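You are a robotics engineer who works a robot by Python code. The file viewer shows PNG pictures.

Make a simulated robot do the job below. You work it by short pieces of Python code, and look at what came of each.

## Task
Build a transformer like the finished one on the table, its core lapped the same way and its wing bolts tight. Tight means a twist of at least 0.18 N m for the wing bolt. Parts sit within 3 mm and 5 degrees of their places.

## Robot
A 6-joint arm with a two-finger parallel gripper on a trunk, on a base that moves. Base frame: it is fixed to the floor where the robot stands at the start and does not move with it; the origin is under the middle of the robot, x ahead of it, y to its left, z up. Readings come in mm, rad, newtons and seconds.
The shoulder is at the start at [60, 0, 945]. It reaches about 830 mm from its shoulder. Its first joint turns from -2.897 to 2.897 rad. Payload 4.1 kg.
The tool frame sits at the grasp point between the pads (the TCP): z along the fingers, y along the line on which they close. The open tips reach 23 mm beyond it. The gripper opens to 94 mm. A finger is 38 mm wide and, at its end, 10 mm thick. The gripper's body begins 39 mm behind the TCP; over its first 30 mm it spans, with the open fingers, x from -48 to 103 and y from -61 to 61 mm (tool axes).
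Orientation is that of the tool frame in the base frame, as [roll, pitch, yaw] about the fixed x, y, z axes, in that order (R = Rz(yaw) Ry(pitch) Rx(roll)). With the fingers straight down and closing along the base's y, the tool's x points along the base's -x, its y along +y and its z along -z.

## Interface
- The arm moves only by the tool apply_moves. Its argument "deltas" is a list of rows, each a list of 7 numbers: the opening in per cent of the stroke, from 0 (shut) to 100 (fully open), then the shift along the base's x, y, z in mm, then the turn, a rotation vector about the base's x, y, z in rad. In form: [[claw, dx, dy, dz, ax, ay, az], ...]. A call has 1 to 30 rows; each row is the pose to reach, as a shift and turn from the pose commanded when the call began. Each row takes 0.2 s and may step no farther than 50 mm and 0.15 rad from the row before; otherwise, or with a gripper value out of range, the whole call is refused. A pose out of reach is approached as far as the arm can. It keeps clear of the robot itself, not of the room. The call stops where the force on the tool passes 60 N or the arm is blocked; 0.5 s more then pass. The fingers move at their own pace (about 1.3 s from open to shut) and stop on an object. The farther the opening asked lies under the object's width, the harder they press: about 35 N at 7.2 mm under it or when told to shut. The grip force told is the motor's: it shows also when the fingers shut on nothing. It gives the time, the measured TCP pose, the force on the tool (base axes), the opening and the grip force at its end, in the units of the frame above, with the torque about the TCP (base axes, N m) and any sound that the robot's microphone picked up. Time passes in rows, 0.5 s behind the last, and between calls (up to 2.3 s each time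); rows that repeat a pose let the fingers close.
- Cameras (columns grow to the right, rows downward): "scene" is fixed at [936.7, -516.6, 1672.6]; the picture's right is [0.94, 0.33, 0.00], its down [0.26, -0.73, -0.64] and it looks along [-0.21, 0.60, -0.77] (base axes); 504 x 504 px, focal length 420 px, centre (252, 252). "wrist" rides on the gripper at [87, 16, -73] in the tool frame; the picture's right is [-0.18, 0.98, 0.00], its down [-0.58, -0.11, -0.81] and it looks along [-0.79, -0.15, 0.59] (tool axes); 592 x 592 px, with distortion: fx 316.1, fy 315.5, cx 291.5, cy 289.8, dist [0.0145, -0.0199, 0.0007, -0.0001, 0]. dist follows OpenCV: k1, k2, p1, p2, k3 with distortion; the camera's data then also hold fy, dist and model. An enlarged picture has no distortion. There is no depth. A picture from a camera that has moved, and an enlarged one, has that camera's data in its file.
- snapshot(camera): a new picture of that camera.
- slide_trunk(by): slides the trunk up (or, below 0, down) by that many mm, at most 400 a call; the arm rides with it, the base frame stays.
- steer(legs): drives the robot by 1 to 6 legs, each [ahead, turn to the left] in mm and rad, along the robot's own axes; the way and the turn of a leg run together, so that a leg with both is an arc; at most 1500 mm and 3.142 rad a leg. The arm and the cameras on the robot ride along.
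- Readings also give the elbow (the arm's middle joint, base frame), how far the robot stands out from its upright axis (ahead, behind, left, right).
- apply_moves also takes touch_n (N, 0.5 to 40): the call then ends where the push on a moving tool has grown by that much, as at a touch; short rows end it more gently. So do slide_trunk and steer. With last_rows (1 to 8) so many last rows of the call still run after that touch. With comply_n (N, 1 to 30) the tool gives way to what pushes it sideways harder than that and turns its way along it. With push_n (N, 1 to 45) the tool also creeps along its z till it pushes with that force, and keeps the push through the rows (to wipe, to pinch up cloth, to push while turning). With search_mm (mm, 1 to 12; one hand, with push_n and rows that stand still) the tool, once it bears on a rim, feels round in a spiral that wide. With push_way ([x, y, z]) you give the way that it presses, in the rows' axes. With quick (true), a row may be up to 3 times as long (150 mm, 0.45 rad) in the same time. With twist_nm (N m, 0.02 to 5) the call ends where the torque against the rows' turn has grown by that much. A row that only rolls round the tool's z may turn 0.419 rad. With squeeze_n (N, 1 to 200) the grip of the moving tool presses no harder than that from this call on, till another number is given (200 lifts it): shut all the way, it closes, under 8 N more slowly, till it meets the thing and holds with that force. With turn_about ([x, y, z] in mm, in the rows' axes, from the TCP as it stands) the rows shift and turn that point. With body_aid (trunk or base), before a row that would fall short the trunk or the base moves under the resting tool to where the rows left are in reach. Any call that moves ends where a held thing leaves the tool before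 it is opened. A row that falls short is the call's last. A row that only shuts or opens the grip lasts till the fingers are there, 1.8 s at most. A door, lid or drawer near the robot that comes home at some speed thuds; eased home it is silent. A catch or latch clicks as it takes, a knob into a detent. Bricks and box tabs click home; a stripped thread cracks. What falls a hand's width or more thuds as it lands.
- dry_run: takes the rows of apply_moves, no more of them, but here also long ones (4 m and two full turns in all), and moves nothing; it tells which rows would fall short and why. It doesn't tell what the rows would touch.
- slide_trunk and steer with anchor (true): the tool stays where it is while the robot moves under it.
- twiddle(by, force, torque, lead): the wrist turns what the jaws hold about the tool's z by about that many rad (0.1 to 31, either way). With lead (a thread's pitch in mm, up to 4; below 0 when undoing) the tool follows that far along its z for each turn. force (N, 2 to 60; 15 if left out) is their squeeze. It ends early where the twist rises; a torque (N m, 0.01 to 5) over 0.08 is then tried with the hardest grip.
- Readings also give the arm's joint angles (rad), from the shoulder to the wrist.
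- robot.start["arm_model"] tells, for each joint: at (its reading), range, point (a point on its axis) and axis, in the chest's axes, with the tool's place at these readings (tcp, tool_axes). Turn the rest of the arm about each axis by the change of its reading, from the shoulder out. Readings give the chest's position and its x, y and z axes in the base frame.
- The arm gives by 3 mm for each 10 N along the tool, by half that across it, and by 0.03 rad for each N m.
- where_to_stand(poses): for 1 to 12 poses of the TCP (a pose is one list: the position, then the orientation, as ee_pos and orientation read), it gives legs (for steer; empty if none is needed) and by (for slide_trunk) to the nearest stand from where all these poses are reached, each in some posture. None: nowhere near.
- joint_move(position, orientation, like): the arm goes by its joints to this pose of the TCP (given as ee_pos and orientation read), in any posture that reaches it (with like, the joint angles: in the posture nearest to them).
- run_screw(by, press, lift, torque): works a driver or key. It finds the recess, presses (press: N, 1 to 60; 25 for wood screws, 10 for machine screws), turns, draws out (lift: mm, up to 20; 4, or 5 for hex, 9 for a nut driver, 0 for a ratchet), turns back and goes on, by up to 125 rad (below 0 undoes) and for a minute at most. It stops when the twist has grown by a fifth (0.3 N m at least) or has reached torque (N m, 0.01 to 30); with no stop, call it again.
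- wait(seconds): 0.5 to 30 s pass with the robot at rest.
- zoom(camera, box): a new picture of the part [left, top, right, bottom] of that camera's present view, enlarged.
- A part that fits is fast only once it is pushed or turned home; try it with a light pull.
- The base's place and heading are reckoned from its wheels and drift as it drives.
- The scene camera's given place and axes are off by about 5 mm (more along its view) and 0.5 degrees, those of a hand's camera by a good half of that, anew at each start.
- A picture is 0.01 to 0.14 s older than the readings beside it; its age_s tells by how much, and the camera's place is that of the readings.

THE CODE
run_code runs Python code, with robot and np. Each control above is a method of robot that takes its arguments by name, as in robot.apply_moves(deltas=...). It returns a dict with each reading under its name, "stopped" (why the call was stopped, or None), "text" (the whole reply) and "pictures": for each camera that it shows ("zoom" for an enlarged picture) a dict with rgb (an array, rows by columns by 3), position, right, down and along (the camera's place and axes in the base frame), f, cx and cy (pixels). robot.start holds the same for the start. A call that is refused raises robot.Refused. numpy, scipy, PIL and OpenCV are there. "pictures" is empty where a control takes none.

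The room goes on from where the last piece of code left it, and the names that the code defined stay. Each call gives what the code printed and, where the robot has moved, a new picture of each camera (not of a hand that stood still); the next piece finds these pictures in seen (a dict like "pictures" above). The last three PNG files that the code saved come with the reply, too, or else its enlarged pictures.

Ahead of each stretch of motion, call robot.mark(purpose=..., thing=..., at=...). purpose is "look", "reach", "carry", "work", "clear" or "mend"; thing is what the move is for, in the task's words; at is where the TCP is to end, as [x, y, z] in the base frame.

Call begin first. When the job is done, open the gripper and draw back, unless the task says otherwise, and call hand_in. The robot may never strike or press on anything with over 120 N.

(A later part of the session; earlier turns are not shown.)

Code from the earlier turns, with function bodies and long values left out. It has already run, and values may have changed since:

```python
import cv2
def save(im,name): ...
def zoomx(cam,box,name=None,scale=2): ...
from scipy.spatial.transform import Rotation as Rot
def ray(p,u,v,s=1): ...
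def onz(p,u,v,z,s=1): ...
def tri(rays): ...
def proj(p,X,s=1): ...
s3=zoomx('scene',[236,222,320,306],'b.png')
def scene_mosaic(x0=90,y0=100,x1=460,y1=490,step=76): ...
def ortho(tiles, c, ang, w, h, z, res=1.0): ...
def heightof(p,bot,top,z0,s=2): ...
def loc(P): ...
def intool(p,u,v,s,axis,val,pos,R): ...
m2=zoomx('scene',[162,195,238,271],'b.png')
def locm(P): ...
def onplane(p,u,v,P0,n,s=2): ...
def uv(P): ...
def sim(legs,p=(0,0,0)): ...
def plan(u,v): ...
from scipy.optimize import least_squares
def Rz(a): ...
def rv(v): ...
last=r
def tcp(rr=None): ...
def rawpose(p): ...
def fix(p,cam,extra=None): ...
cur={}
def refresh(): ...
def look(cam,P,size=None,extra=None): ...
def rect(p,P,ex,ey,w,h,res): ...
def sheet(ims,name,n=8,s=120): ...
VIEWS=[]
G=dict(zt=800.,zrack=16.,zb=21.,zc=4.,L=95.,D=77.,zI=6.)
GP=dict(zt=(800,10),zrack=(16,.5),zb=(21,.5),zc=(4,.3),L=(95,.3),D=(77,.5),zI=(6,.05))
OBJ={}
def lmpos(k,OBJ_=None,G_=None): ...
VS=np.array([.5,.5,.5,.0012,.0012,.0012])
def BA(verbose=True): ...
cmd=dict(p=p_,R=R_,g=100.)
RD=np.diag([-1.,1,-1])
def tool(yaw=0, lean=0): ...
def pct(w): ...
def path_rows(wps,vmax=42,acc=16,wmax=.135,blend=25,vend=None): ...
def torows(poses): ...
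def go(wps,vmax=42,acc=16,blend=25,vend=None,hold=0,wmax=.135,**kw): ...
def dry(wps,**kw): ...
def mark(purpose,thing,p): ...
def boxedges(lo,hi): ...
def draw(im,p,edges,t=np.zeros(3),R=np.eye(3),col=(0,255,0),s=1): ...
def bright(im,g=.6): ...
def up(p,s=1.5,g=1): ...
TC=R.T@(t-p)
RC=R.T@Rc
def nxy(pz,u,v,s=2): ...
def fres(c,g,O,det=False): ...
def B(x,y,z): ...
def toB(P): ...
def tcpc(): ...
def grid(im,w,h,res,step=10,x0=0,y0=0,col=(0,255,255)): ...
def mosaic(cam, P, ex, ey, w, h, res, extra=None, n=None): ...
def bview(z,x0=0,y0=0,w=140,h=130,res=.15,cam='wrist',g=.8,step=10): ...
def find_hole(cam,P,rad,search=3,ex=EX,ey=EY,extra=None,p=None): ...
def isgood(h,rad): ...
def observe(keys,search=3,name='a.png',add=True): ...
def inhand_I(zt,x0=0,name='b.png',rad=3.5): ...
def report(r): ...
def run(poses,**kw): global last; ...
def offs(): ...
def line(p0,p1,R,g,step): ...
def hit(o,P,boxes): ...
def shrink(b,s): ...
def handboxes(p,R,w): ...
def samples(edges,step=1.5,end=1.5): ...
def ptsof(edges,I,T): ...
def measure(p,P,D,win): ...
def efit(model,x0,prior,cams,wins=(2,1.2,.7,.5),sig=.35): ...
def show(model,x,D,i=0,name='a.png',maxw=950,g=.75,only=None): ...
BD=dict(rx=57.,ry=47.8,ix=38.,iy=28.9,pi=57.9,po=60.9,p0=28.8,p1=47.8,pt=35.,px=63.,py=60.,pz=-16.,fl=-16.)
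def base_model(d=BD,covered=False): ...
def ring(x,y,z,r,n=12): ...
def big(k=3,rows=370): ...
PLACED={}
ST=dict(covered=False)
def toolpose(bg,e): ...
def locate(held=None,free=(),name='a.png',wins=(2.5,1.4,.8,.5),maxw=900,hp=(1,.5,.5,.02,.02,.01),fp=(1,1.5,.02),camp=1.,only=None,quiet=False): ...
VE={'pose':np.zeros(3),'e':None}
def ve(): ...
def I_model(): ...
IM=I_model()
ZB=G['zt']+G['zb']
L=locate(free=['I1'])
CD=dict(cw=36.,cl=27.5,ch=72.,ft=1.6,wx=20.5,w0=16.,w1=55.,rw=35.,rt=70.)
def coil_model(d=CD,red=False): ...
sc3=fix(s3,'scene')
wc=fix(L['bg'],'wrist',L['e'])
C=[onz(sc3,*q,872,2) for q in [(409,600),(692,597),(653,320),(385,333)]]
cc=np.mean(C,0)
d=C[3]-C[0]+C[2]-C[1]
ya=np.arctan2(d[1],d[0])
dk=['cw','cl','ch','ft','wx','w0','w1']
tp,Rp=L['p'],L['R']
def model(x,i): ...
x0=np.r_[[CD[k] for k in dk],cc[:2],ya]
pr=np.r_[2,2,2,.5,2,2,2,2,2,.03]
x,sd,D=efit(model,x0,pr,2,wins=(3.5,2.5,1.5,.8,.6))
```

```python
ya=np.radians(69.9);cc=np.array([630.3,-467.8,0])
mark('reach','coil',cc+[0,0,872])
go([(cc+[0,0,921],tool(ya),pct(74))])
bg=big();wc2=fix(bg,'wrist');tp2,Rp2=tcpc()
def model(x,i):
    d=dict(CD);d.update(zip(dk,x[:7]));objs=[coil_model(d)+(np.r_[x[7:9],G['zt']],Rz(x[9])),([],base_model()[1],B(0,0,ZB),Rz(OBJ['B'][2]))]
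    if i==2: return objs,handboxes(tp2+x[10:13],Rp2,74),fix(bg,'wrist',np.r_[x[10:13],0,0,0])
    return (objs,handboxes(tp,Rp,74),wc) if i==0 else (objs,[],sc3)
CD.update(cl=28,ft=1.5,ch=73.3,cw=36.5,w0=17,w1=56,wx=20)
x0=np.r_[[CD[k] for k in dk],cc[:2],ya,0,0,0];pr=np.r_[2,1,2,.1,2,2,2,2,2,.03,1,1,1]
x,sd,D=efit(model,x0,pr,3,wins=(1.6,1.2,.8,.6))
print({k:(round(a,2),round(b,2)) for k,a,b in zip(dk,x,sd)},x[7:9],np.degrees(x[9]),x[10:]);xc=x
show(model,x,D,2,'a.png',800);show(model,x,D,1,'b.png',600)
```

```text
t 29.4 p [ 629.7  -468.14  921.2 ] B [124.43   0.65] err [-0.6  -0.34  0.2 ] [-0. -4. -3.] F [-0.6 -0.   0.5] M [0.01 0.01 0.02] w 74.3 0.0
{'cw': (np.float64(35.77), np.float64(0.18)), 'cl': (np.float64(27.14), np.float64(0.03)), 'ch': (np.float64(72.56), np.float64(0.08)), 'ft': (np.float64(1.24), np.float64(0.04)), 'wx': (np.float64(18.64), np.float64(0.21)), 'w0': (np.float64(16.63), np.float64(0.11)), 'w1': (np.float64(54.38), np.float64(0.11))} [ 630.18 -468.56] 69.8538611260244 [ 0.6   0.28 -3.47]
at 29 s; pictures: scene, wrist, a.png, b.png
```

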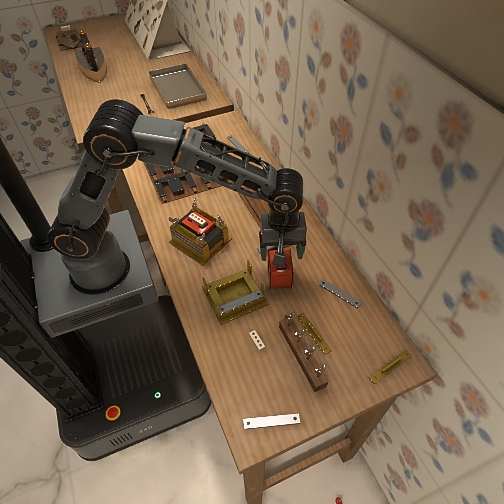

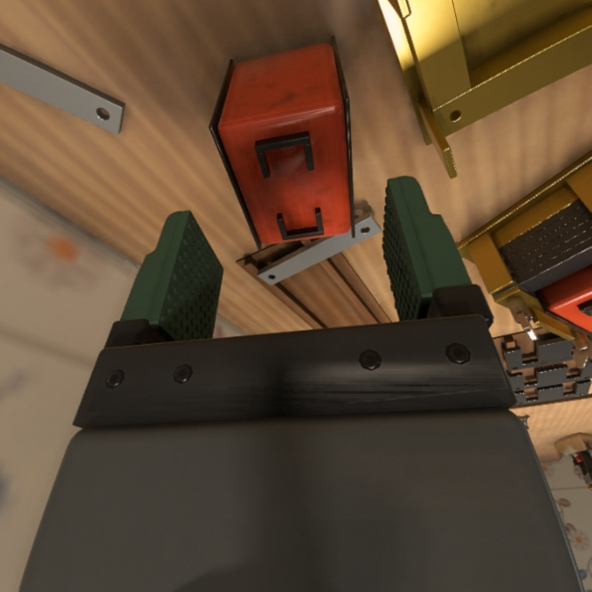

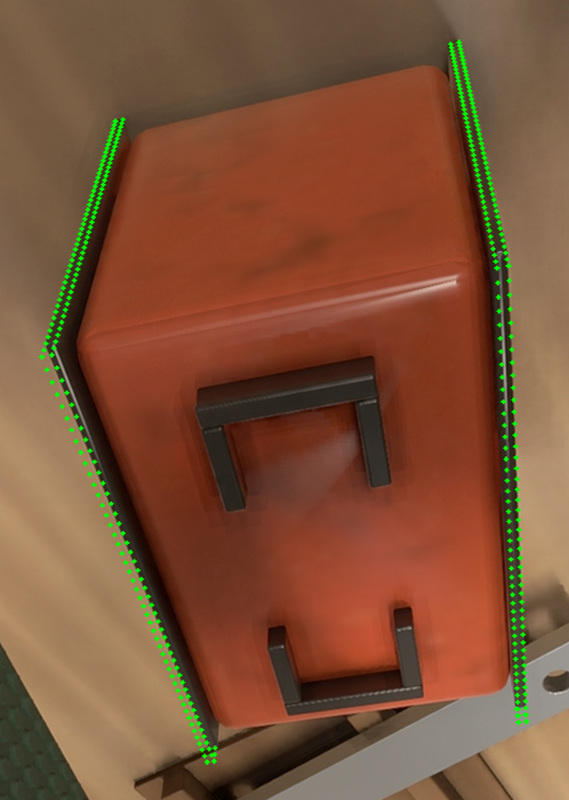

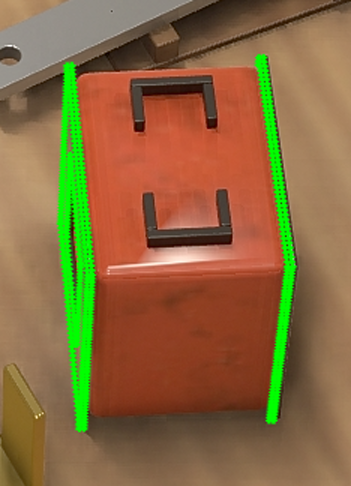

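```python
observe(['B1','B3','Id0','Id1','Ic1'],3,None);BA(2)
zc_=fix(robot.zoom(camera='wrist',box=[165,25,395,255])['pictures']['zoom'],'wrist',ve());save(up(zc_,1.7,.75),'a.png')
zs=fix(s3,'scene')
```

```text
B3 [-0.75  0.16] Id0 [-1.23  0.08] Id1 [-1.19  0.27] Ic1 [-1.41  0.53] 
wrist [-0.26 -0.88 -5.12] [-4.07 -2.91  0.85] sd [0.24 0.38 0.67] [0.87 1.79 1.29]
scene [-3.59 -2.93 -7.41] [-10.7  -12.26  -8.72]
{'zt': np.float64(800.27), 'zrack': np.float64(17.47), 'zb': np.float64(22.51), 'zc': np.float64(3.8), 'L': np.float64(94.97), 'D': np.float64(76.71), 'zI': np.float64(5.99), 'hw': np.float64(18.37), 'ins': np.float64(0.78), 'tip': np.float64(23.07)} sd zt 0.82 base [ 505.06 -474.83] 2.82
wrist 2 rms 0.022 max 0.03 e [-0.14 -0.66 -0.  ] [-0.17  0.07  0.56]
wrist 4 rms 0.033 max 0.05 e [ 0.58 -0.16  0.51] [-0.32  0.27 -0.18]
at 29 s; pictures: a.png
```

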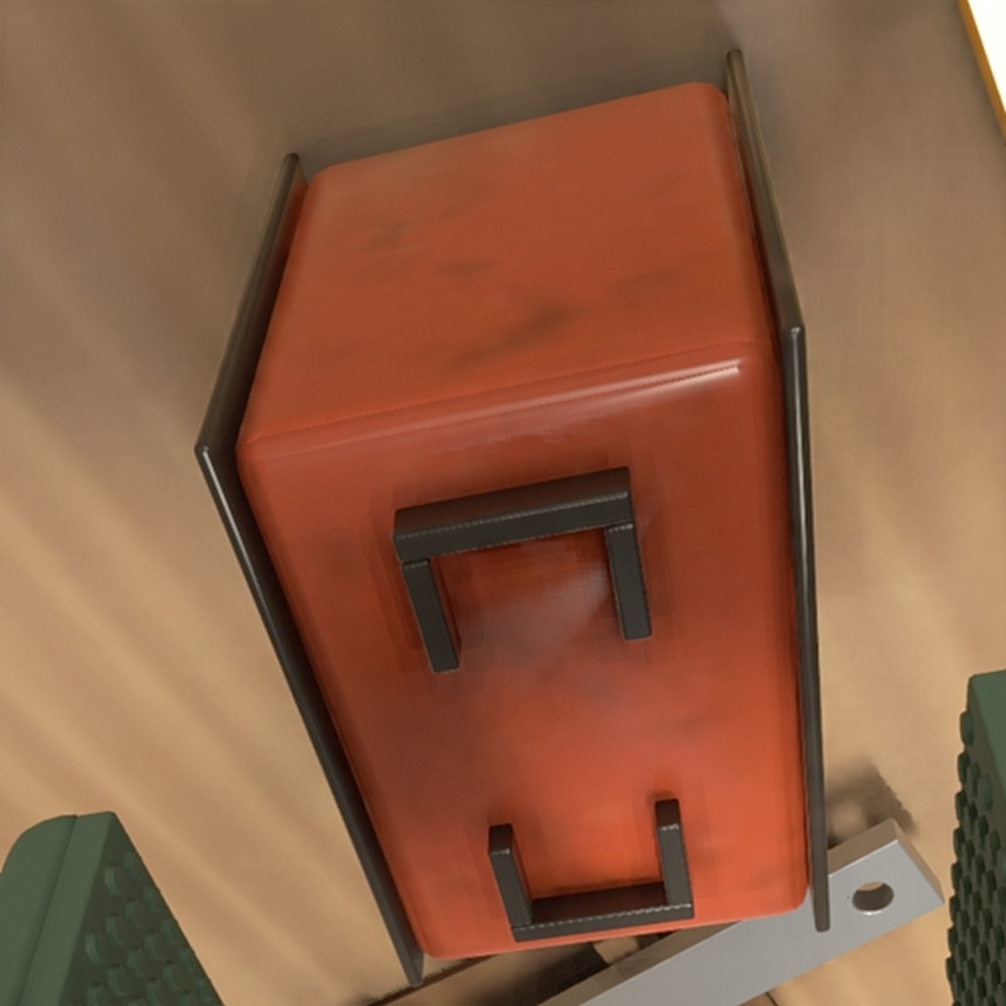

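```python
ZB=G['zt']+G['zb']
pts=[(zc_,1.7,(195,448),(-1,-1,1)),(zc_,1.7,(804,325),(-1,1,1)),(zc_,1.7,(409,988),(1,-1,1)),(zc_,1.7,(830,931),(1,1,1)),(zc_,1.7,(286,153),(-1,-1,0)),(zc_,1.7,(741,48),(-1,1,0)),
     (zs,2,(405,816),(-1,1,0)),(zs,2,(410,600),(-1,1,1)),(zs,2,(385,333),(1,1,1)),(zs,2,(671,803),(-1,-1,0)),(zs,2,(693,597),(-1,-1,1)),(zs,2,(653,320),(1,-1,1))]
def f(x):
    out=[]
    for p,s,q,k in pts:
        X=np.r_[x[3:5],G['zt']]+Rz(x[5])@(np.array(k)*x[:3])+(x[6:9] if p is zs else 0);out+=list((proj(p,X,s)[0]-q)/s/p['f']*((X-p['position'])@p['along']))
    return np.r_[out,x[6:9]*.2]
s=least_squares(f,[36,27.5,73,630,-468,ya,0,0,0]);print(s.x,np.degrees(s.x[5]),s.fun);xc=s.x
def locc(P): return Rz(-xc[5])@(P-np.r_[xc[3:5],G['zt']])
for zb_ in(74,76):
    print(zb_,[locc(onz(zc_,*q,G['zt']+zb_,1.7)) for q in [(396,538),(632,498),(433,671),(651,636),(514,941),(693,915)]])
print([locc(onz(zs,*q,G['zt']+75,2)-xc[6:9]) for q in [(491,562),(606,558),(471,352),(580,347)]])
print(locc(tcpc()[0]))
```

```text
[  35.51   27.69   72.92  630.22 -468.97    1.22    0.2     0.46    0.82] 70.02108601225012 [-0.35  0.67  0.28  0.63 -0.38 -0.41  0.21 -0.28  0.11 -0.19  0.13 -0.35 -0.36 -0.34  0.76  1.61  0.26 -0.54 -0.75 -0.17 -0.01 -0.28  0.1  -0.24  0.04  0.09
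  0.16]
74 [array([-25.  , -11.36,  74.  ]), array([-24.66,  11.12,  74.  ]), array([-10.41, -11.66,  74.  ]), array([-10.22,  10.95,  74.  ]), array([ 29.17, -11.73,  74.  ]), array([28.87, 10.9 , 74.  ])]
76 [array([-26.08, -10.9 ,  76.  ]), array([-25.74,  11.22,  76.  ]), array([-11.72, -11.19,  76.  ]), array([-11.53,  11.05,  76.  ]), array([ 27.22, -11.26,  76.  ]), array([26.93, 11.01, 76.  ])]
[array([-25.97,  11.59,  74.18]), array([-26.25, -11.31,  74.18]), array([27.79, 10.87, 74.18]), array([ 27.86, -11.6 ,  74.18])]
[  0.42  -0.26 121.91]
at 29 s; pictures: none, as the robot has not moved
```

```python
CD.update(cw=35.8,cl=27.6,ch=73.,ft=1.4,wx=20,w0=16.5,w1=56,rw=34.3,rt=71.)
def coil_model(d=CD):
    bs=[];ed=[]
    for s in(-1,1):
        y0,y1=sorted([s*d['cl'],s*(d['cl']-d['ft'])]);y=s*d['cl']
        bs+=[([-d['cw'],y0,0],[-d['wx'],y1,d['ch']]),([d['wx'],y0,0],[d['cw'],y1,d['ch']]),([-d['wx']-1,y0,0],[d['wx']+1,y1,d['w0']]),([-d['wx']-1,y0,d['w1']],[d['wx']+1,y1,d['ch']])]
        for (a,b,c) in[(d['cw'],0,d['ch']),(d['wx'],d['w0'],d['w1'])]:
            ed+=[([-a,y,c],[a,y,c]),([-a,y,b],[-a,y,c]),([a,y,b],[a,y,c])]
        ed+=[([s*26.5,-11.2,76],[s*26.5,11.2,76])]+[([s*26.5,q*11.2,76],[s*12,q*11.2,76]) for q in(-1,1)]
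        bs+=[([min(s*24,s*26.5),-11.2,70],[max(s*24,s*26.5),11.2,76])]
    l=d['cl']-.5
    bs+=[([-d['rw'],-l,1],[-d['wx'],l,d['rt']]),([d['wx'],-l,1],[d['rw'],l,d['rt']]),([-d['wx']-1,-l,1],[d['wx']+1,l,d['w0']]),([-d['wx']-1,-l,d['w1']],[d['wx']+1,l,d['rt']])]
    return ed,bs
CM=coil_model()
c0=np.r_[xc[3:5],G['zt']+70];Rg=tool(xc[5])
go([(c0+[0,0,25],Rg,pct(70)),(c0,Rg,pct(68))],vend=9)
run([(cmd['p'],cmd['R'],pct(46))])
Rb=tool(OBJ['B'][2]);mark('carry','coil',B(0,0,876))
go([(c0+[0,0,74],None),(B(0,.3,944),Rb)],blend=28)
L=locate((CM,np.array([0,0,70.]),RD),hp=(1.5,.5,1,.01,.01,.01))
```

```text
t 30.9 p [ 629.52 -469.07  870.3 ] B [124.59  -0.37] err [-0.7  -0.1   0.03] [-0. -4. -5.] F [-0.3  0.1  0.6] M [-0.    0.01  0.03] w 68.0 0.0
t 31.8 p [ 629.44 -468.86  870.1 ] B [124.52  -0.16] err [-0.78  0.11 -0.17] [-0. -4. -5.] F [ 0.8  0.4 -0.8] M [0.12 0.14 0.02] w 56.1 34.6
    ['mean force: [-0.16, 0.03, 0.13]']
t 34.9 p [ 504.83 -474.76  944.1 ] B [-0.23  0.08] err [-0.22 -0.23  0.1 ] [-3. -0.  6.] F [-0.1 -0.3 -9. ] M [0.03 0.02 0.  ] w 56.1 34.8
cam e [-1.01 -0.6   1.61] [-0.6 -1.7 -0.9] sd [0.19 0.24 0.18] tcp in B [ -0.33  -0.44 123.06]
held in B [ 0.98 -0.38 51.95] deg [-0.07 -0.26  0.25] | in hand shift [-1.29  0.32  1.11] [ 0.14 -0.25  0.05] sd [0.16 0.12 0.11] [0.1  0.11 0.11]
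at 35 s; pictures: scene, wrist, a.png
```

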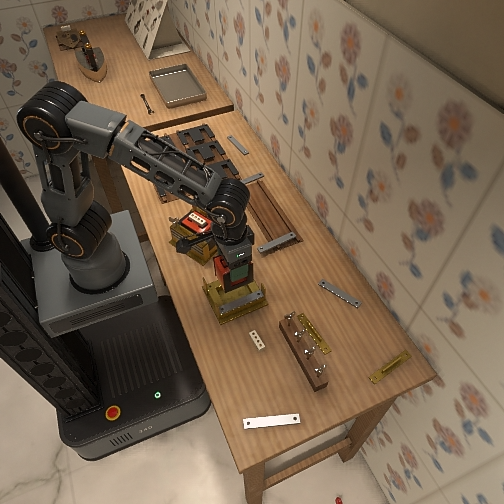

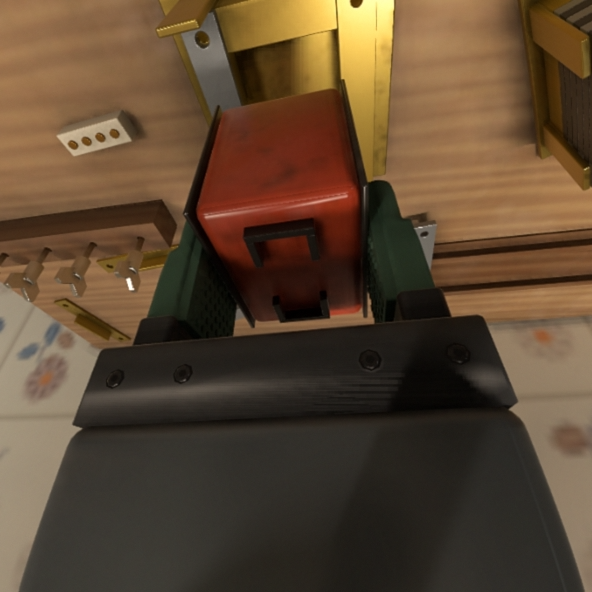

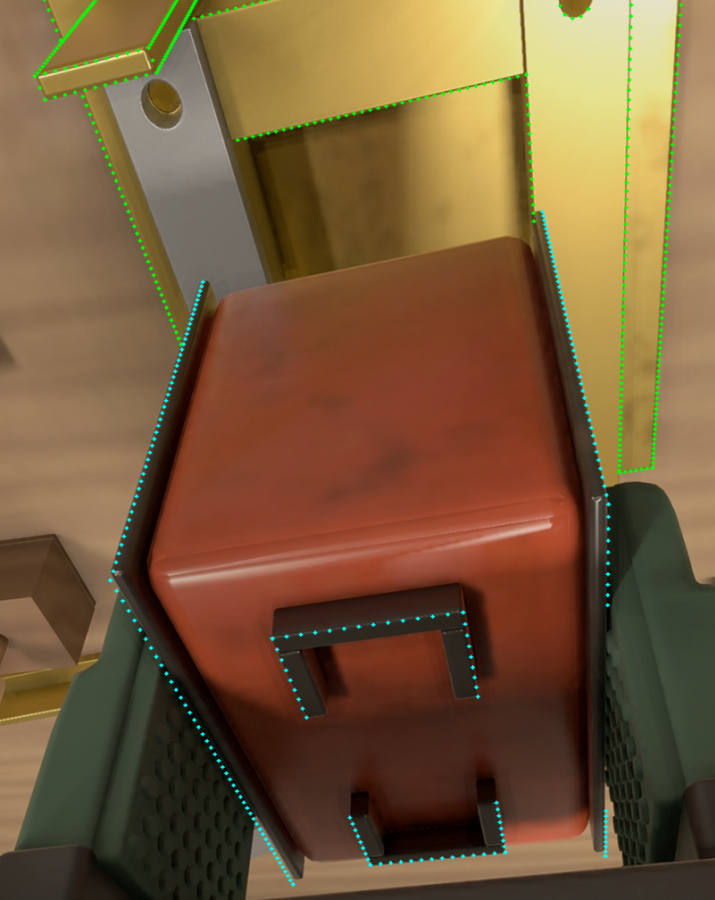

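```python
zh=fix(robot.zoom(camera='wrist',box=[150,65,420,335])['pictures']['zoom'],'wrist',ve());save(up(zh,1.7,.7),'a.png')
```

```text
at 35 s; pictures: a.png
```

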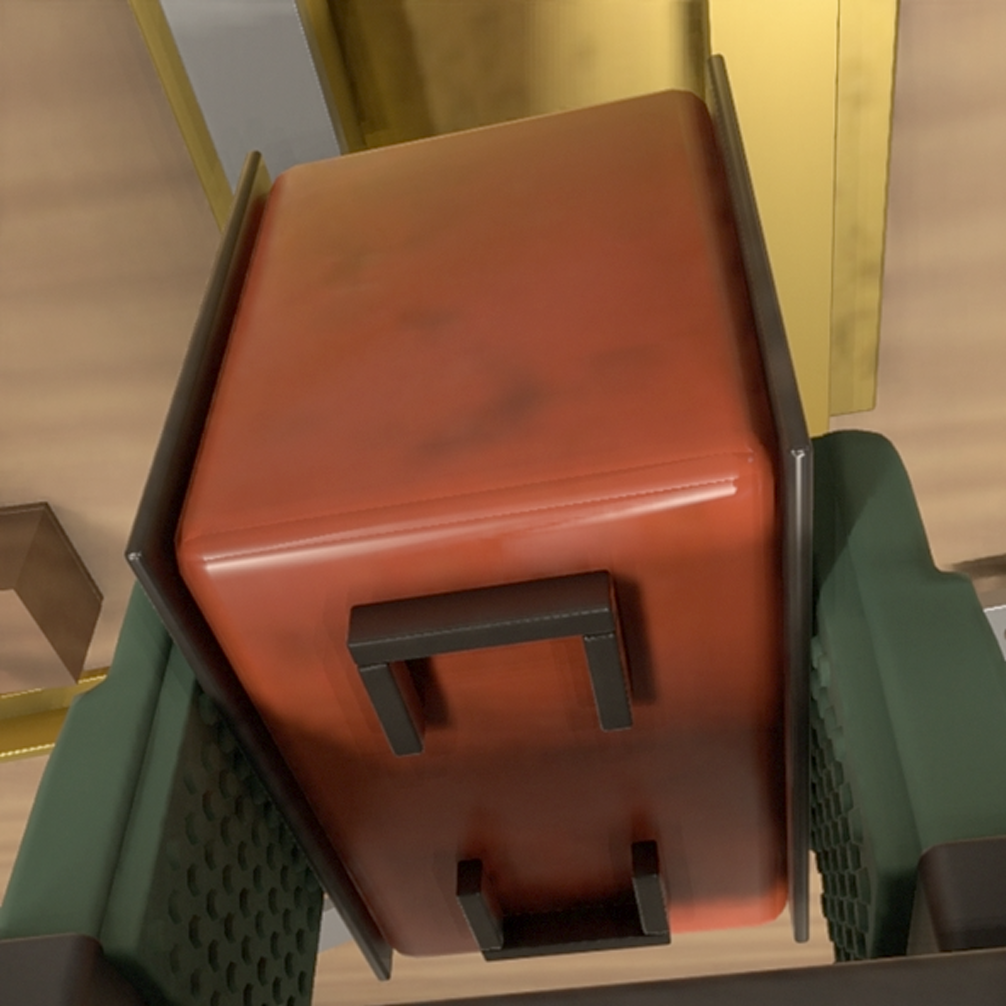

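```python
ph=[((125,555),(-1,-1,1)),((811,448),(-1,1,1)),((380,981),(1,-1,1)),((809,941),(1,1,1)),((250,151),(-1,-1,0)),((722,54),(-1,1,0))]
pb=[((347,643),(-1,-1)),((613,607),(-1,1)),((486,961),(1,-1)),((671,943),(1,1))]
Rb=Rz(OBJ['B'][2])
def f(x):
    out=[];R=Rb@rv(x[9:12]);t=B(x[6],x[7],ZB+x[8])
    for q,X in [(q,np.array(k)*x[:3]) for q,k in ph]+[(q,np.array([k[0]*x[3],k[1]*x[4],x[5]])) for q,k in pb]:
        X=t+R@X;out+=list((proj(zh,X,1.7)[0]-q)/1.7/zh['f']*((X-zh['position'])@zh['along'])/.15)
    return np.r_[out,(x[8]-(123.06-69.9))/.6,x[9:11]/.006,(x[2]-73)/.6]
s=least_squares(f,[36,27.5,73,26.5,11.2,76,0,0,53,0,0,0]);print(s.x[:9],np.degrees(s.x[9:]),s.fun,np.sqrt(np.diag(np.linalg.inv(s.jac.T@s.jac))))
```

```text
[36.01 27.5  71.46 26.78 11.16 75.42  0.81 -0.4  52.42] [-0.12 -0.2   0.31] [ 0.41  0.19  0.17  0.25 -0.71  0.11  0.09  0.3   0.43  0.26 -0.35 -0.86  0.36  0.19 -0.59 -0.23 -0.36 -0.18  0.55  0.23 -1.24 -0.35 -0.59 -2.56] [0.27 0.14 0.33 0.23 0.1  0.35 0.44 0.13 0.55 0.   0.   0.  ]
at 35 s; pictures: none, as the robot has not moved
```

```python
CD.update(cw=36,cl=27.5,ch=72.,rt=70.5);CM=coil_model()
Rb=Rz(OBJ['B'][2]);p0=cmd['p'].copy();Rn=Rz(-.004)@cmd['R'];g=cmd['g']
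a=p0+Rb@[-.7,1.5,-36]
go([(a,Rn)],vend=8,vmax=25)
L=locate((CM,np.array([-1.1,0.1,70.7]),RD),hp=(.2,.2,.2,.002,.002,.002),name=None)
p0=cmd['p'].copy();P=L['P']
a=p0+Rb@[-P[0],1.1-P[1],2.5-P[2]];b=p0+Rb@[-P[0],.15-P[1],1.5-P[2]];c_=p0+Rb@[-P[0],.15-P[1],-13-P[2]];d_=c_+[0,0,-7]
r=run(line(p0,a,Rn,g,4)+[(b,Rn,g)]+line(b,c_,Rn,g,2.5)+line(c_,d_,Rn,g,1),touch_n=7)
L=locate((CM,np.array([-1.1,0.1,70.7]),RD),hp=(.2,.2,.2,.002,.002,.002),maxw=700)
```

```text
t 36.0 p [ 503.76 -474.44  908.8 ] B [-1.28  0.46] err [-0.51 -1.37  0.8 ] [-2.  4. -1.] F [ 0.  -1.  -8.8] M [ 0.02 -0.01  0.05] w 56.1 34.6
cam e [-0.6   0.64  3.01] [-0.7 -4.4  0.1] sd [0.14 0.17 0.13] tcp in B [-0.6   1.46 87.76]
held in B [ 0.37  1.5  16.87] deg [-0.16 -0.13 -0.27] | in hand shift [0.15 0.16 0.19] [ 0.01 -0.12  0.01] sd [0.11 0.08 0.08] [0.07 0.08 0.07]
t 39.9 p [ 503.75 -474.01  876.  ] B [-1.27  0.88] err [-0.22  0.42  0.  ] [-2.  2. -1.] F [-1.   0.1 -7.6] M [-0.04  0.03 -0.01] w 56.1 34.3
    ['stopped in row 17: the force on the tool changed by as much as was asked; the commanded pose now lies on the r']
cam e [-0.31  0.1   0.01] [-0.5 -1.6  0.9] sd [0.09 0.13 0.1 ] tcp in B [-1.19  0.26 55.07]
held in B [ -0.33   0.31 -15.82] deg [-0.16 -0.07 -0.22] | in hand shift [0.2  0.11 0.19] [-0.03 -0.1   0.01] sd [0.11 0.09 0.08] [0.08 0.08 0.07]
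at 40 s; pictures: scene, wrist, a.png
```

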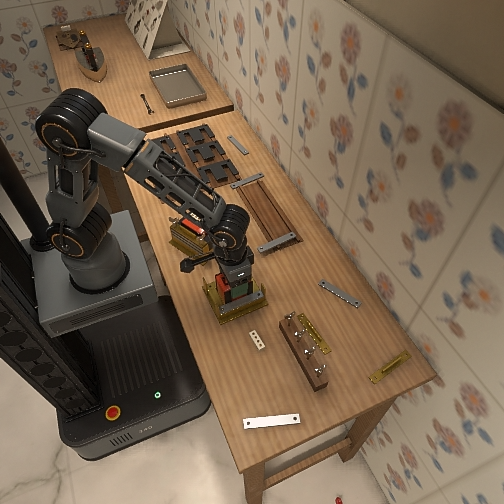

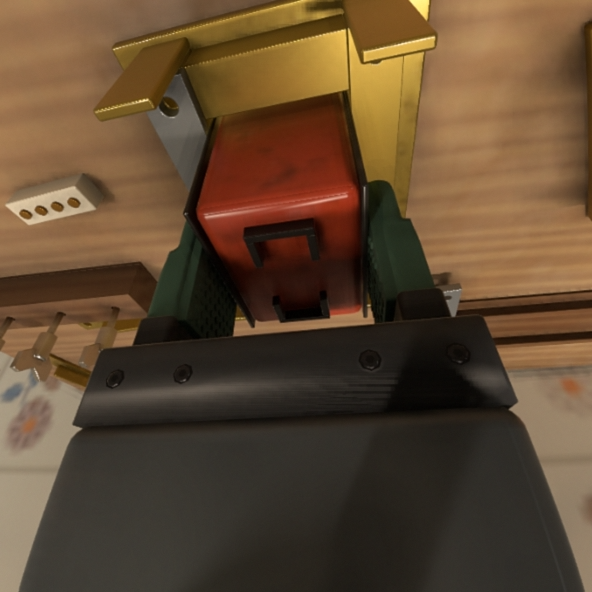

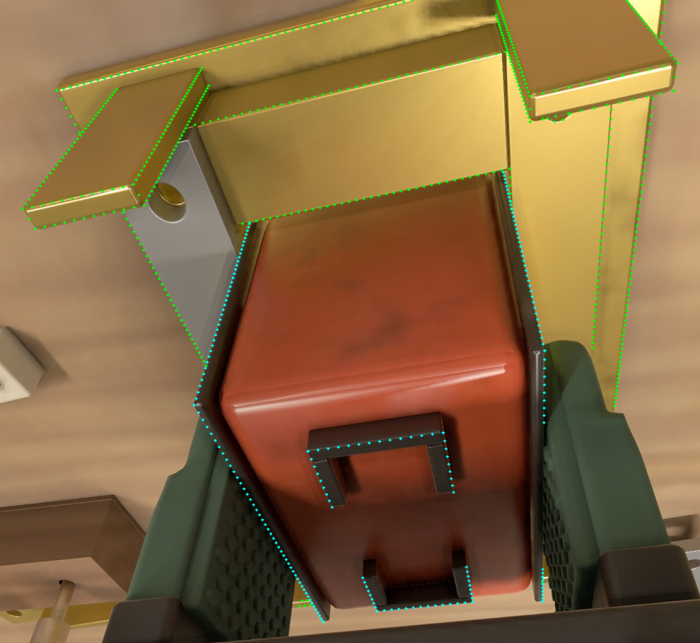

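```python
PLACED['coil']=(CM,-.3,.3,-16.2,-.004);ST['covered']=True
TH=np.radians(24);XC=33.9
CORNER=np.array([-19.,0,23.])
def E_grasp(name,side,dz=0):
    # side=+1: far window, leaning away; side=-1: near window, leaning toward the robot
    o=OBJ[name];R=tool(o[2]+(0 if side>0 else np.pi),TH)
    c=np.r_[o[:2],G['zt']+G['zrack']-6+dz]+Rz(o[2])@[side*XC,0,0]
    return c-R@CORNER,R
mark('clear','coil',B(0,0,925))
p0=cmd['p']+[0,0,-2.3];run([(p0,cmd['R'],cmd['g']),(p0,cmd['R'],pct(66))])
pe,Re=E_grasp('Ea',1,32);print(pe)
mark('reach','E lamination',E_grasp('Ea',1)[0])
go([(B(0,0,935),None,pct(66)),([490,-300,945],tool(.02,TH*.4),pct(40)),([pe[0],-70,935],Re,pct(32)),(pe,Re,pct(32))],blend=[22,40,40])
observe(['Ea0','Ea1','Eb0','Eb1','Ed0','Ed1','Ee0','Ee1','Ec0','Ec1','Ie0','Ie1'],4);BA(2)
```

```text
t 40.9 p [ 504.4  -474.34  874.1 ] B [-0.64  0.52] err [0.43 0.08 0.4 ] [-4.  2. -1.] F [-0.1 -0.5 -0.1] M [-0.01  0.01  0.01] w 66.0 0.2
[508.78  -4.39 872.49]
t 44.5 p [509.45  -5.   872.5 ] B [ 27.5  469.04] err [ 0.68 -0.62  0.01] [-8. -1.  2.] F [-0.1 -0.  -0.5] M [0.03 0.02 0.01] w 32.0 0.1
Ea0 [-1.38  2.1 ] Ea1 [-1.58  1.89] Eb0 [-1.36  1.64] Eb1 [-1.74  1.59] Ed0 [-1.87  1.83] Ee0 [-1.92  1.47] 
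wrist [-0.44 -0.86 -5.17] [-3.96 -1.44  0.1 ] sd [0.19 0.38 0.66] [0.82 1.28 1.06]
scene [-2.25 -3.18 -8.88] [-10.74 -13.77  -9.68]
{'zt': np.float64(799.87), 'zrack': np.float64(17.55), 'zb': np.float64(22.61), 'zc': np.float64(3.8), 'L': np.float64(95.13), 'D': np.float64(76.84), 'zI': np.float64(5.99), 'hw': np.float64(18.41), 'ins': np.float64(0.77), 'tip': np.float64(23.05)} sd zt 0.76 base [ 504.94 -474.6 ] 2.91
wrist 4 rms 0.031 max 0.05 e [0.63 0.15 0.45] [-0.17  0.22 -0.15]
wrist 6 rms 0.018 max 0.04 e [ 0.44 -0.68  0.36] [ 0.28 -0.29  0.14]
at 45 s; pictures: scene, wrist, a.png
```

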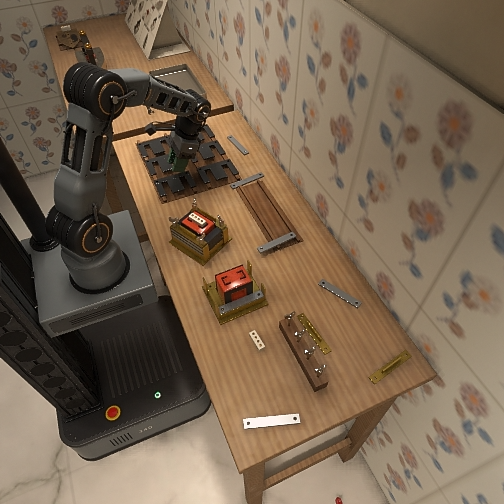

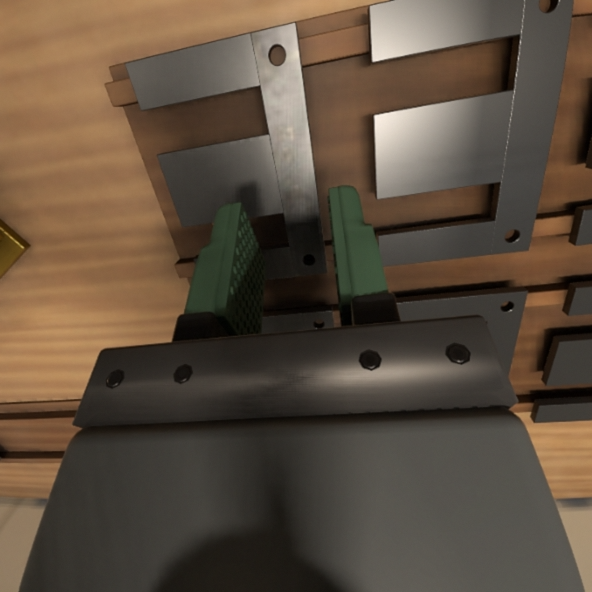

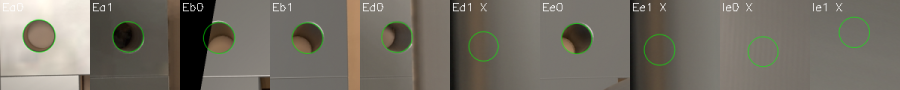

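```python
GP['zrack']=(17,2);GP['zb']=(22,1.5);BA(2);ZB=G['zt']+G['zb']
ED=dict(ll=66.5,cx=19.,ox=38.)
def E_model(d=ED):
    l,c,o=d['ll'],d['cx'],d['ox']
    pl=[(-57,9.5),(57,9.5),(57,-l),(o,-l),(o,-9.5),(c,-9.5),(c,-l),(-c,-l),(-c,-9.5),(-o,-9.5),(-o,-l),(-57,-l)]
    ed=[(np.r_[a,6],np.r_[b,6]) for a,b in zip(pl,pl[1:]+pl[:1])]+ring(47.5,0,6,3.55)+ring(-47.5,0,6,3.55)
    return ed,[([-57,-9.5,0],[57,9.5,6]),([-57,-l,0],[-o,-9,6]),([o,-l,0],[57,-9,6]),([-c,-l,0],[c,-9,6])]
bg=big();tp,Rp=tcpc();e_=ve();wc=fix(bg,'wrist',e_);w=last['width']
def model(x,i):
    m=E_model(dict(zip(ED,x[:3])))
    return [m+(np.r_[x[4:6],x[3]],Rz(x[6])),m+(np.r_[x[7:9],x[3]],Rz(x[9]))],handboxes(tp,Rp,w),wc
x0=np.r_[list(ED.values()),G['zt']+G['zrack']-6,OBJ['Ea'],OBJ['Eb']]
x,sd,D=efit(model,x0,np.r_[1,1,1,1,1,1,.02,1,1,.02],1,wins=(1.5,1,.6,.5));print(x,'\n',x-x0,'\n',sd);show(model,x,D,0,'a.png',900)
```

```text
wrist [-0.48 -0.85 -5.2 ] [-3.91 -1.29  0.6 ] sd [0.19 0.38 0.66] [0.81 1.27 1.06]
scene [-1.74 -3.59 -9.47] [-11.01 -14.24  -9.2 ]
{'zt': np.float64(799.55), 'zrack': np.float64(18.1), 'zb': np.float64(23.12), 'zc': np.float64(3.9), 'L': np.float64(95.16), 'D': np.float64(76.81), 'zI': np.float64(6.0), 'hw': np.float64(18.4), 'ins': np.float64(0.78), 'tip': np.float64(23.05)} sd zt 0.76 base [ 504.89 -474.56] 2.9
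wrist 4 rms 0.02 max 0.04 e [0.58 0.11 0.54] [ 0.11  0.01 -0.19]
wrist 6 rms 0.015 max 0.04 e [ 0.41 -0.5   0.59] [ 0.19 -0.27  0.19]
[ 66.67  18.69  38.26 811.83 481.92  -3.35   0.02 479.73 101.75   0.02] 
 [ 0.17 -0.31  0.26  0.18 -0.02  0.09 -0.   -0.12 -0.01 -0.  ] 
 [0.07 0.04 0.04 0.09 0.03 0.04 0.   0.04 0.06 0.  ]
at 45 s; pictures: a.png
```

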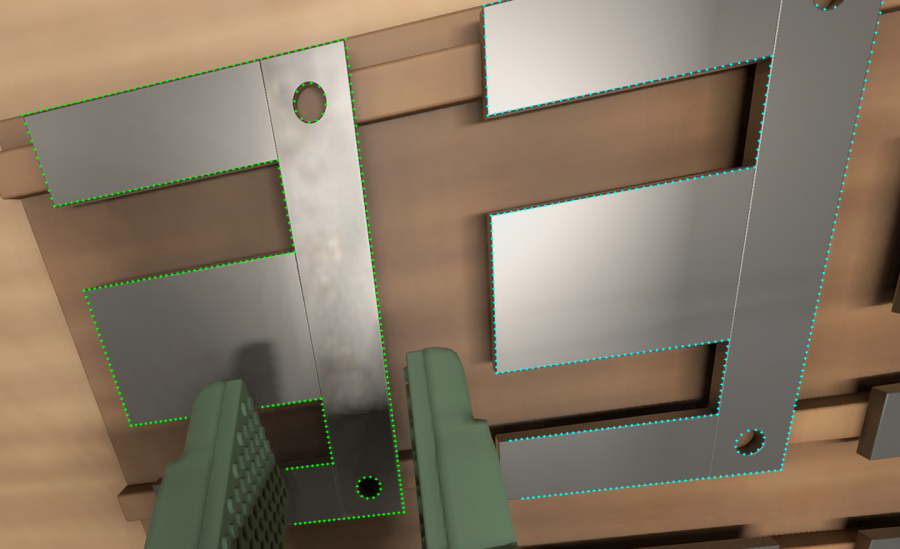

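```python
ED.update(ll=66.5,cx=18.85,ox=38.15);EM=E_model()
def fit_part(m,pos,yaw,name=None,wins=(2.5,1.4,.7,.5),others=(),maxw=700,zs=1.5):
    """pose of a flat-lying part in the frame of the present picture; returns pos,yaw and the tool's pose in that frame"""
    bg=big();wc=fix(bg,'wrist');tp,Rp=toolpose(bg,np.zeros(6));w=last['width']
    def model(x,i): return [m+(pos+x[:3],Rz(yaw+x[3])@rv([x[4],x[5],0]))],handboxes(tp,Rp,w)+list(others),wc
    x,sd,D=efit(model,np.zeros(6),np.r_[2,2,zs,.02,.002,.002],1,wins)
    if name: show(model,x,D,0,name,maxw)
    print('part shift',x[:3],np.degrees(x[3:]),'sd',sd[:3]);return pos+x[:3],yaw+x[3],tp,Rp
def E_target(pos,yaw,side,dz=0):
    R=tool(yaw+(0 if side>0 else np.pi),TH);c=pos+[0,0,dz]+Rz(yaw)@[side*XC,0,0];return c-R@CORNER,R
def corr(pt,Rt,tp,Rp): return cmd['p']+(pt-tp),Rt@Rp.T@cmd['R']
pos=np.r_[x[4:6],x[3]];yaw=x[6]
pt,Rt=corr(*E_target(pos,yaw,1,8.5),tp,Rp)
go([(pt,Rt,pct(30))],vend=8,vmax=20)
pos,yaw,tp,Rp=fit_part(EM,pos,yaw)
print('corner in E',Rz(-yaw)@(tp+Rp@CORNER-pos))
pt,Rt=corr(*E_target(pos,yaw,1,0),tp,Rp)
a=pt.copy();a[2]+=6.5
r=run([(a,Rt,cmd['g'])]+line(a,pt,Rt,cmd['g'],1.7),touch_n=3)
pos,yaw,tp,Rp=fit_part(EM,pos,yaw,'a.png')
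print('corner in E',Rz(-yaw)@(tp+Rp@CORNER-pos))
```

```text
t 45.7 p [509.89  -3.22 849.5 ] B [ 28.81 470.49] err [1.78 0.05 1.78] [-3. -2. -2.] F [0.1 0.1 0.4] M [ 0.02 -0.03 -0.02] w 29.8 0.1
part shift [ 0.44 -0.52 -0.77] [ 0.02 -0.03  0.05] sd [0.04 0.04 0.09]
corner in E [34.67  0.27  8.55]
t 47.0 p [506.71  -3.11 840.5 ] B [ 25.64 470.76] err [-0.65  0.43  1.33] [-5.  0. -4.] F [-0.1 -0.5 -0.5] M [-0.01 -0.02  0.01] w 30.0 0.2
part shift [-0.27 -1.56 -0.43] [ 0.02 -0.04  0.06] sd [0.04 0.04 0.09]
corner in E [33.18  0.4   0.94]
at 47 s; pictures: scene, wrist, a.png
```

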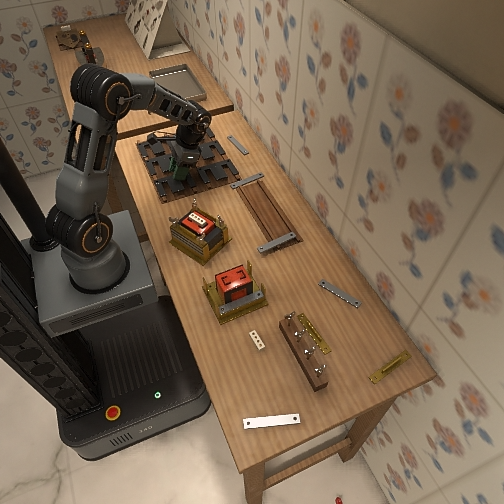

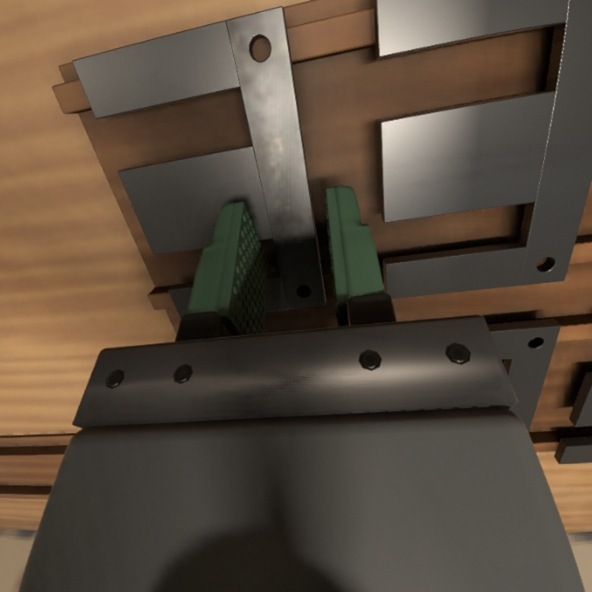

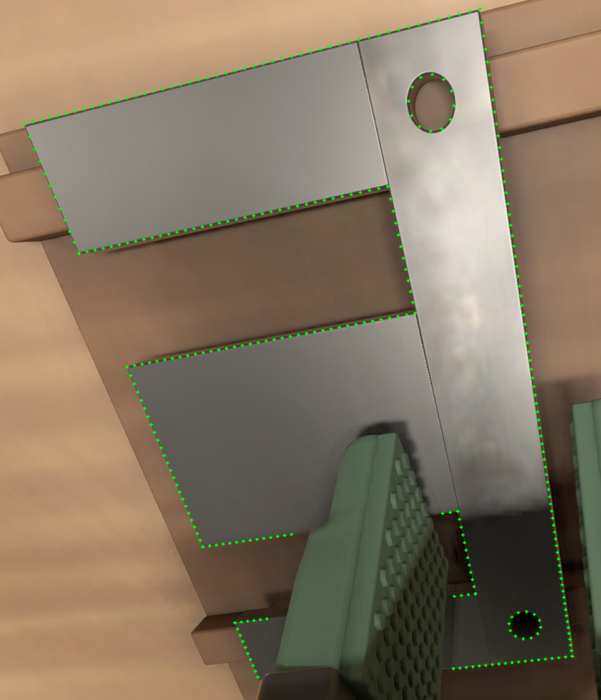

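```python
p0=cmd['p']+[1.0,-.3,-1.2]
run([(p0,cmd['R'],cmd['g']),(p0,cmd['R'],0.)])
pos,yaw,tp,Rp=fit_part(EM,pos,yaw)
print('corner in E',Rz(-yaw)@(tp+Rp@CORNER-pos))
ht=Rp.T@(pos-tp);hR=Rp.T@Rz(yaw)
def fit_held(m,ht,hR,name=None,wins=(3,2,1.2,.7,.5),pr=(1.5,1,1.5,.05,.05,.02),maxw=700):
    bg=big();wc=fix(bg,'wrist');tp,Rp=toolpose(bg,np.zeros(6));w=last['width']
    def model(x,i): return [m+(tp+Rp@(ht+x[:3]),Rp@hR@rv(x[3:6]))],handboxes(tp,Rp,w),wc
    x,sd,D=efit(model,np.zeros(6),np.array(pr),1,wins)
    if name: show(model,x,D,0,name,maxw)
    print('in hand shift',x[:3],'deg',np.degrees(x[3:]),'sd',sd[:3],np.degrees(sd[3:]),'world deg',Rot.from_matrix(Rp@hR@rv(x[3:6])).as_euler('xyz',degrees=True));return ht+x[:3],hR@rv(x[3:6])
mark('carry','E lamination',B(20,56,850))
go([(p0+[0,0,14],None)],vmax=12,acc=6)
ht2,hR2=fit_held(EM,ht,hR,'a.png')
```

```text
t 47.8 p [509.    -4.03 839.4 ] B [ 27.88 469.73] err [ 0.65 -0.19  1.43] [-6. -1. -4.] F [-0.3 -0.8  3.8] M [-0.09  0.02  0.06] w 18.6 34.6
part shift [1.14 0.68 1.55] [-0.15  0.02  0.05] sd [0.04 0.04 0.09]
corner in E [34.25  0.18 -0.05]
t 48.7 p [509.16  -4.73 852.4 ] B [ 28.01 469.02] err [ 0.81 -0.89  0.43] [-2. -4. -5.] F [ 0.6  0.4 -2.1] M [ 0.06 -0.07  0.01] w 18.6 35.1
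in hand shift [ 0.01  0.06 -0.03] deg [-0.02  0.06 -0.01] sd [0.06 0.05 0.11] [0.12 0.13 0.05] world deg [ 0.27 -0.2   0.93]
at 49 s; pictures: scene, wrist, a.png
```

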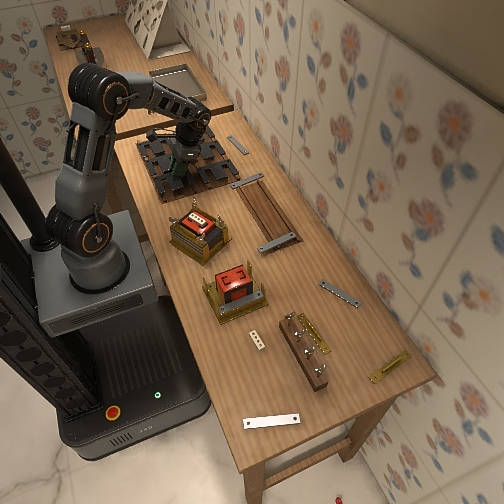

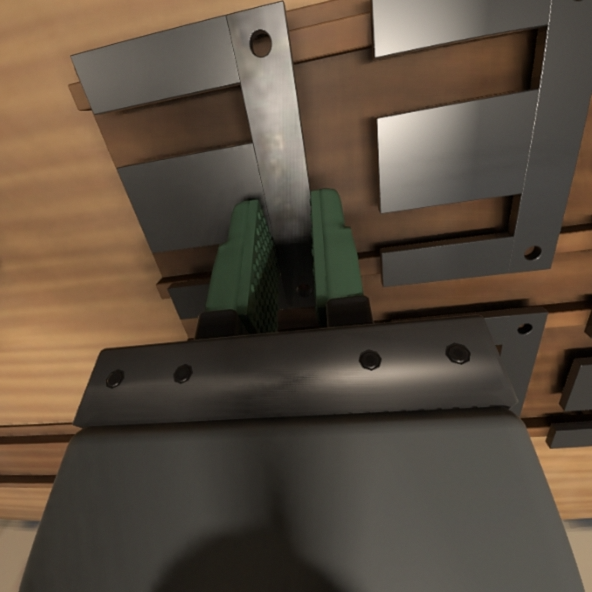

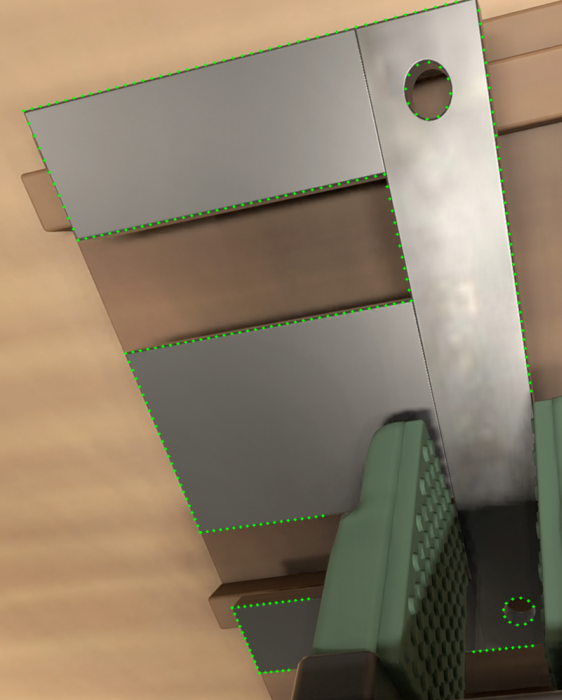

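```python
ms=fix(m2,'scene')
Pm=[onz(ms,*q,G['zt']+6,2) for q in [(90,623),(541,924),(933,572)]]
exm=Pm[1]-Pm[0];exm/=np.linalg.norm(exm);ym=np.arctan2(exm[1],exm[0]);cm=(Pm[0]+Pm[2])/2;cm[2]=0
def M(x,y,z): return cm+Rz(ym)@[x,y,z]
print('model centre in B',toB(cm),np.degrees(ym-OBJ['B'][2]))
OBS=[]
for (sx,sy),tips,notch in [((1,-1),[(462,566),(552,498)],(512,557)),((1,1),[(750,265),(808,324)],(782,318)),((-1,-1),[(98,299),(208,303)],(158,320)),((-1,1),[(441,50),(409,118)],(424,105))]:
    ax=M(sx*47.5,sy*38.4,0);rs=[ray(ms,*q,2) for q in tips]
    zz=least_squares(lambda z:(sum(o+d*(z[0]-o[2])/d[2] for o,d in rs)/2-ax)[:2],[895]).x[0]
    T=[o+d*(zz-o[2])/d[2] for o,d in rs];print('bolt',toB(ax)[:2],'wing top',round(zz,1),toB(T[0])[:2],toB(T[1])[:2],np.linalg.norm(T[0]-T[1]))
    dd=(T[1]-T[0]);dd/=np.linalg.norm(dd)
    OBS+=[ax+dd*s+[0,0,z] for s in np.arange(-17,18,4.25) for z in(878,888,898)]
for z in(806,822,840,863): OBS+=[M(x,y,z) for x in np.linspace(-61,61,15) for y in(-48,48)]+[M(x,y,z) for x in(-61,61) for y in np.linspace(-48,48,12)]
OBS+=[M(x,y,894) for x in(-24,0,24) for y in(-8,8)]+[M(x,y,880) for x in(-36,0,36) for y in(-40,-28,28,40)]
OBS=np.array(OBS)
def clearance(poses,held=None,pts=None):
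    pts=OBS if pts is None else pts;best=(1e9,)
    for i,(p,R,g) in enumerate(poses):
        w=max(g*.94,19 if held else 0)
        bx=[('body',[-48,-61,-160],[26,61,-39],p,R),('cam',[65,-6,-100],[107,38,-53],p,R),('f+',[-19,w/2,-39],[19,w/2+14,23],p,R),('f-',[-19,-w/2-14,-39],[19,-w/2,23],p,R)]
        if held: bx+=[('part',lo,hi,p+R@held[1],R@held[2]) for lo,hi in held[0][1]]
        for nm,lo,hi,t,Rr in bx:
            q=(pts-t)@Rr;d=np.linalg.norm(np.maximum(np.maximum(np.array(lo)-q,q-np.array(hi)),0),axis=1).min()
            if d<best[0]: best=(round(d,1),nm,i)
    return best
def tcp_for(P,yaw,ht,hR):
    R=Rz(OBJ['B'][2]+yaw)@hR.T;return B(P[0],P[1],ZB+P[2])-R@ht,R
ht,hR=ht2,hR2
p1,R1=tcp_for((0,99,92),0,ht,hR);p2,_=tcp_for((0,98.5,40),0,ht,hR);p3,_=tcp_for((0,98,24),0,ht,hR);p4,_=tcp_for((0,80,3),0,ht,hR);p5,_=tcp_for((0,56,3),0,ht,hR)
wp=[([cmd['p'][0],cmd['p'][1]-40,p1[2]],None),(p1,R1),(p2,R1)]
print(clearance(path_rows(wp,blend=[45,14]),(EM,ht,hR)),clearance(line(p2,p3,R1,0,3)+line(p3,p4,R1,0,3)+line(p4,p5,R1,0,3),(EM,ht,hR)))
dry(wp+[(p5,R1)])
```

```text
model centre in B [-10.   204.02   0.  ] -64.18961145473361
bolt [-23.89 144.54] wing top 894.2 [-35.55 140.58] [-14.13 149.01] 23.014800850932
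bolt [ 45.25 177.98] wing top 895.2 [ 42.94 187.87] [ 46.87 168.34] 19.91913704106836
bolt [-65.25 230.07] wing top 895.2 [-74.64 235.28] [-55.75 224.84] 21.58354673501705
bolt [  3.89 263.51] wing top 894.9 [ 10.34 271.22] [ -2.42 255.75] 20.04660155258296
(np.float64(16.4), 'part', 5) (np.float64(7.8), 'body', 7)
16 every row is in reach
at 49 s; pictures: scene, wrist
```

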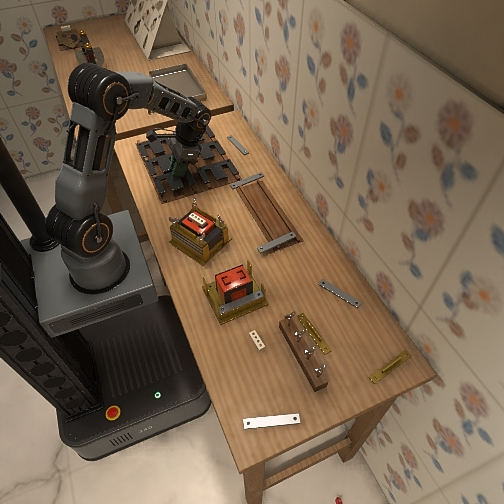

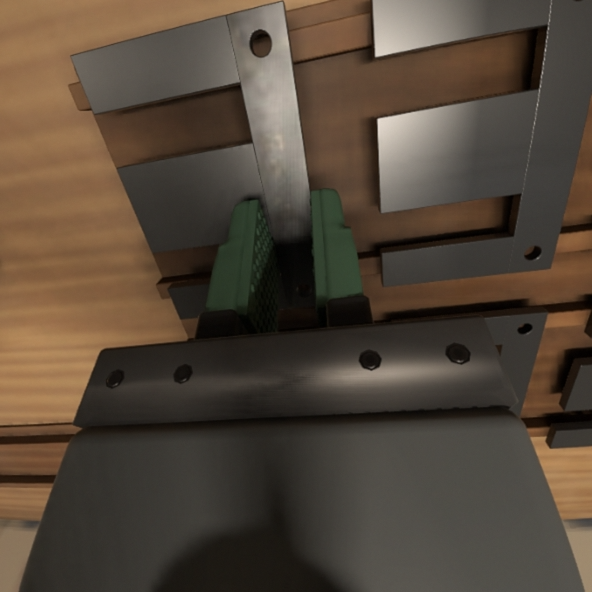

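```python
go(wp,blend=[45,14],vmax=38,acc=12,vend=7)
L=locate((EM,ht,hR),free=['coil'],hp=(.7,.5,.7,.02,.02,.01),fp=(.7,.7,.01),maxw=1000)
```

```text
t 52.4 p [ 526.04 -375.19  892.1 ] B [26.15 98.18] err [-0.06 -0.5   0.74] [-3.  2. -5.] F [-0.3  0.3 -2.8] M [ 0.07 -0.08 -0.01] w 18.6 34.9
cam e [-0.16  0.45  1.49] [-0.8 -3.3  1.2] sd [0.19 0.18 0.17] tcp in B [25.9  99.46 71.59]
held in B [-0.34 99.3  42.73] deg [-0.28 -0.07 -0.14] | in hand shift [-0.06 -0.05  0.16] [-0.13 -0.08  0.12] sd [0.06 0.04 0.1 ] [0.11 0.13 0.05]
coil [-0.23  1.27] yaw -0.45 sd [0.07 0.09] 0.1
at 52 s; pictures: scene, wrist, a.png
```

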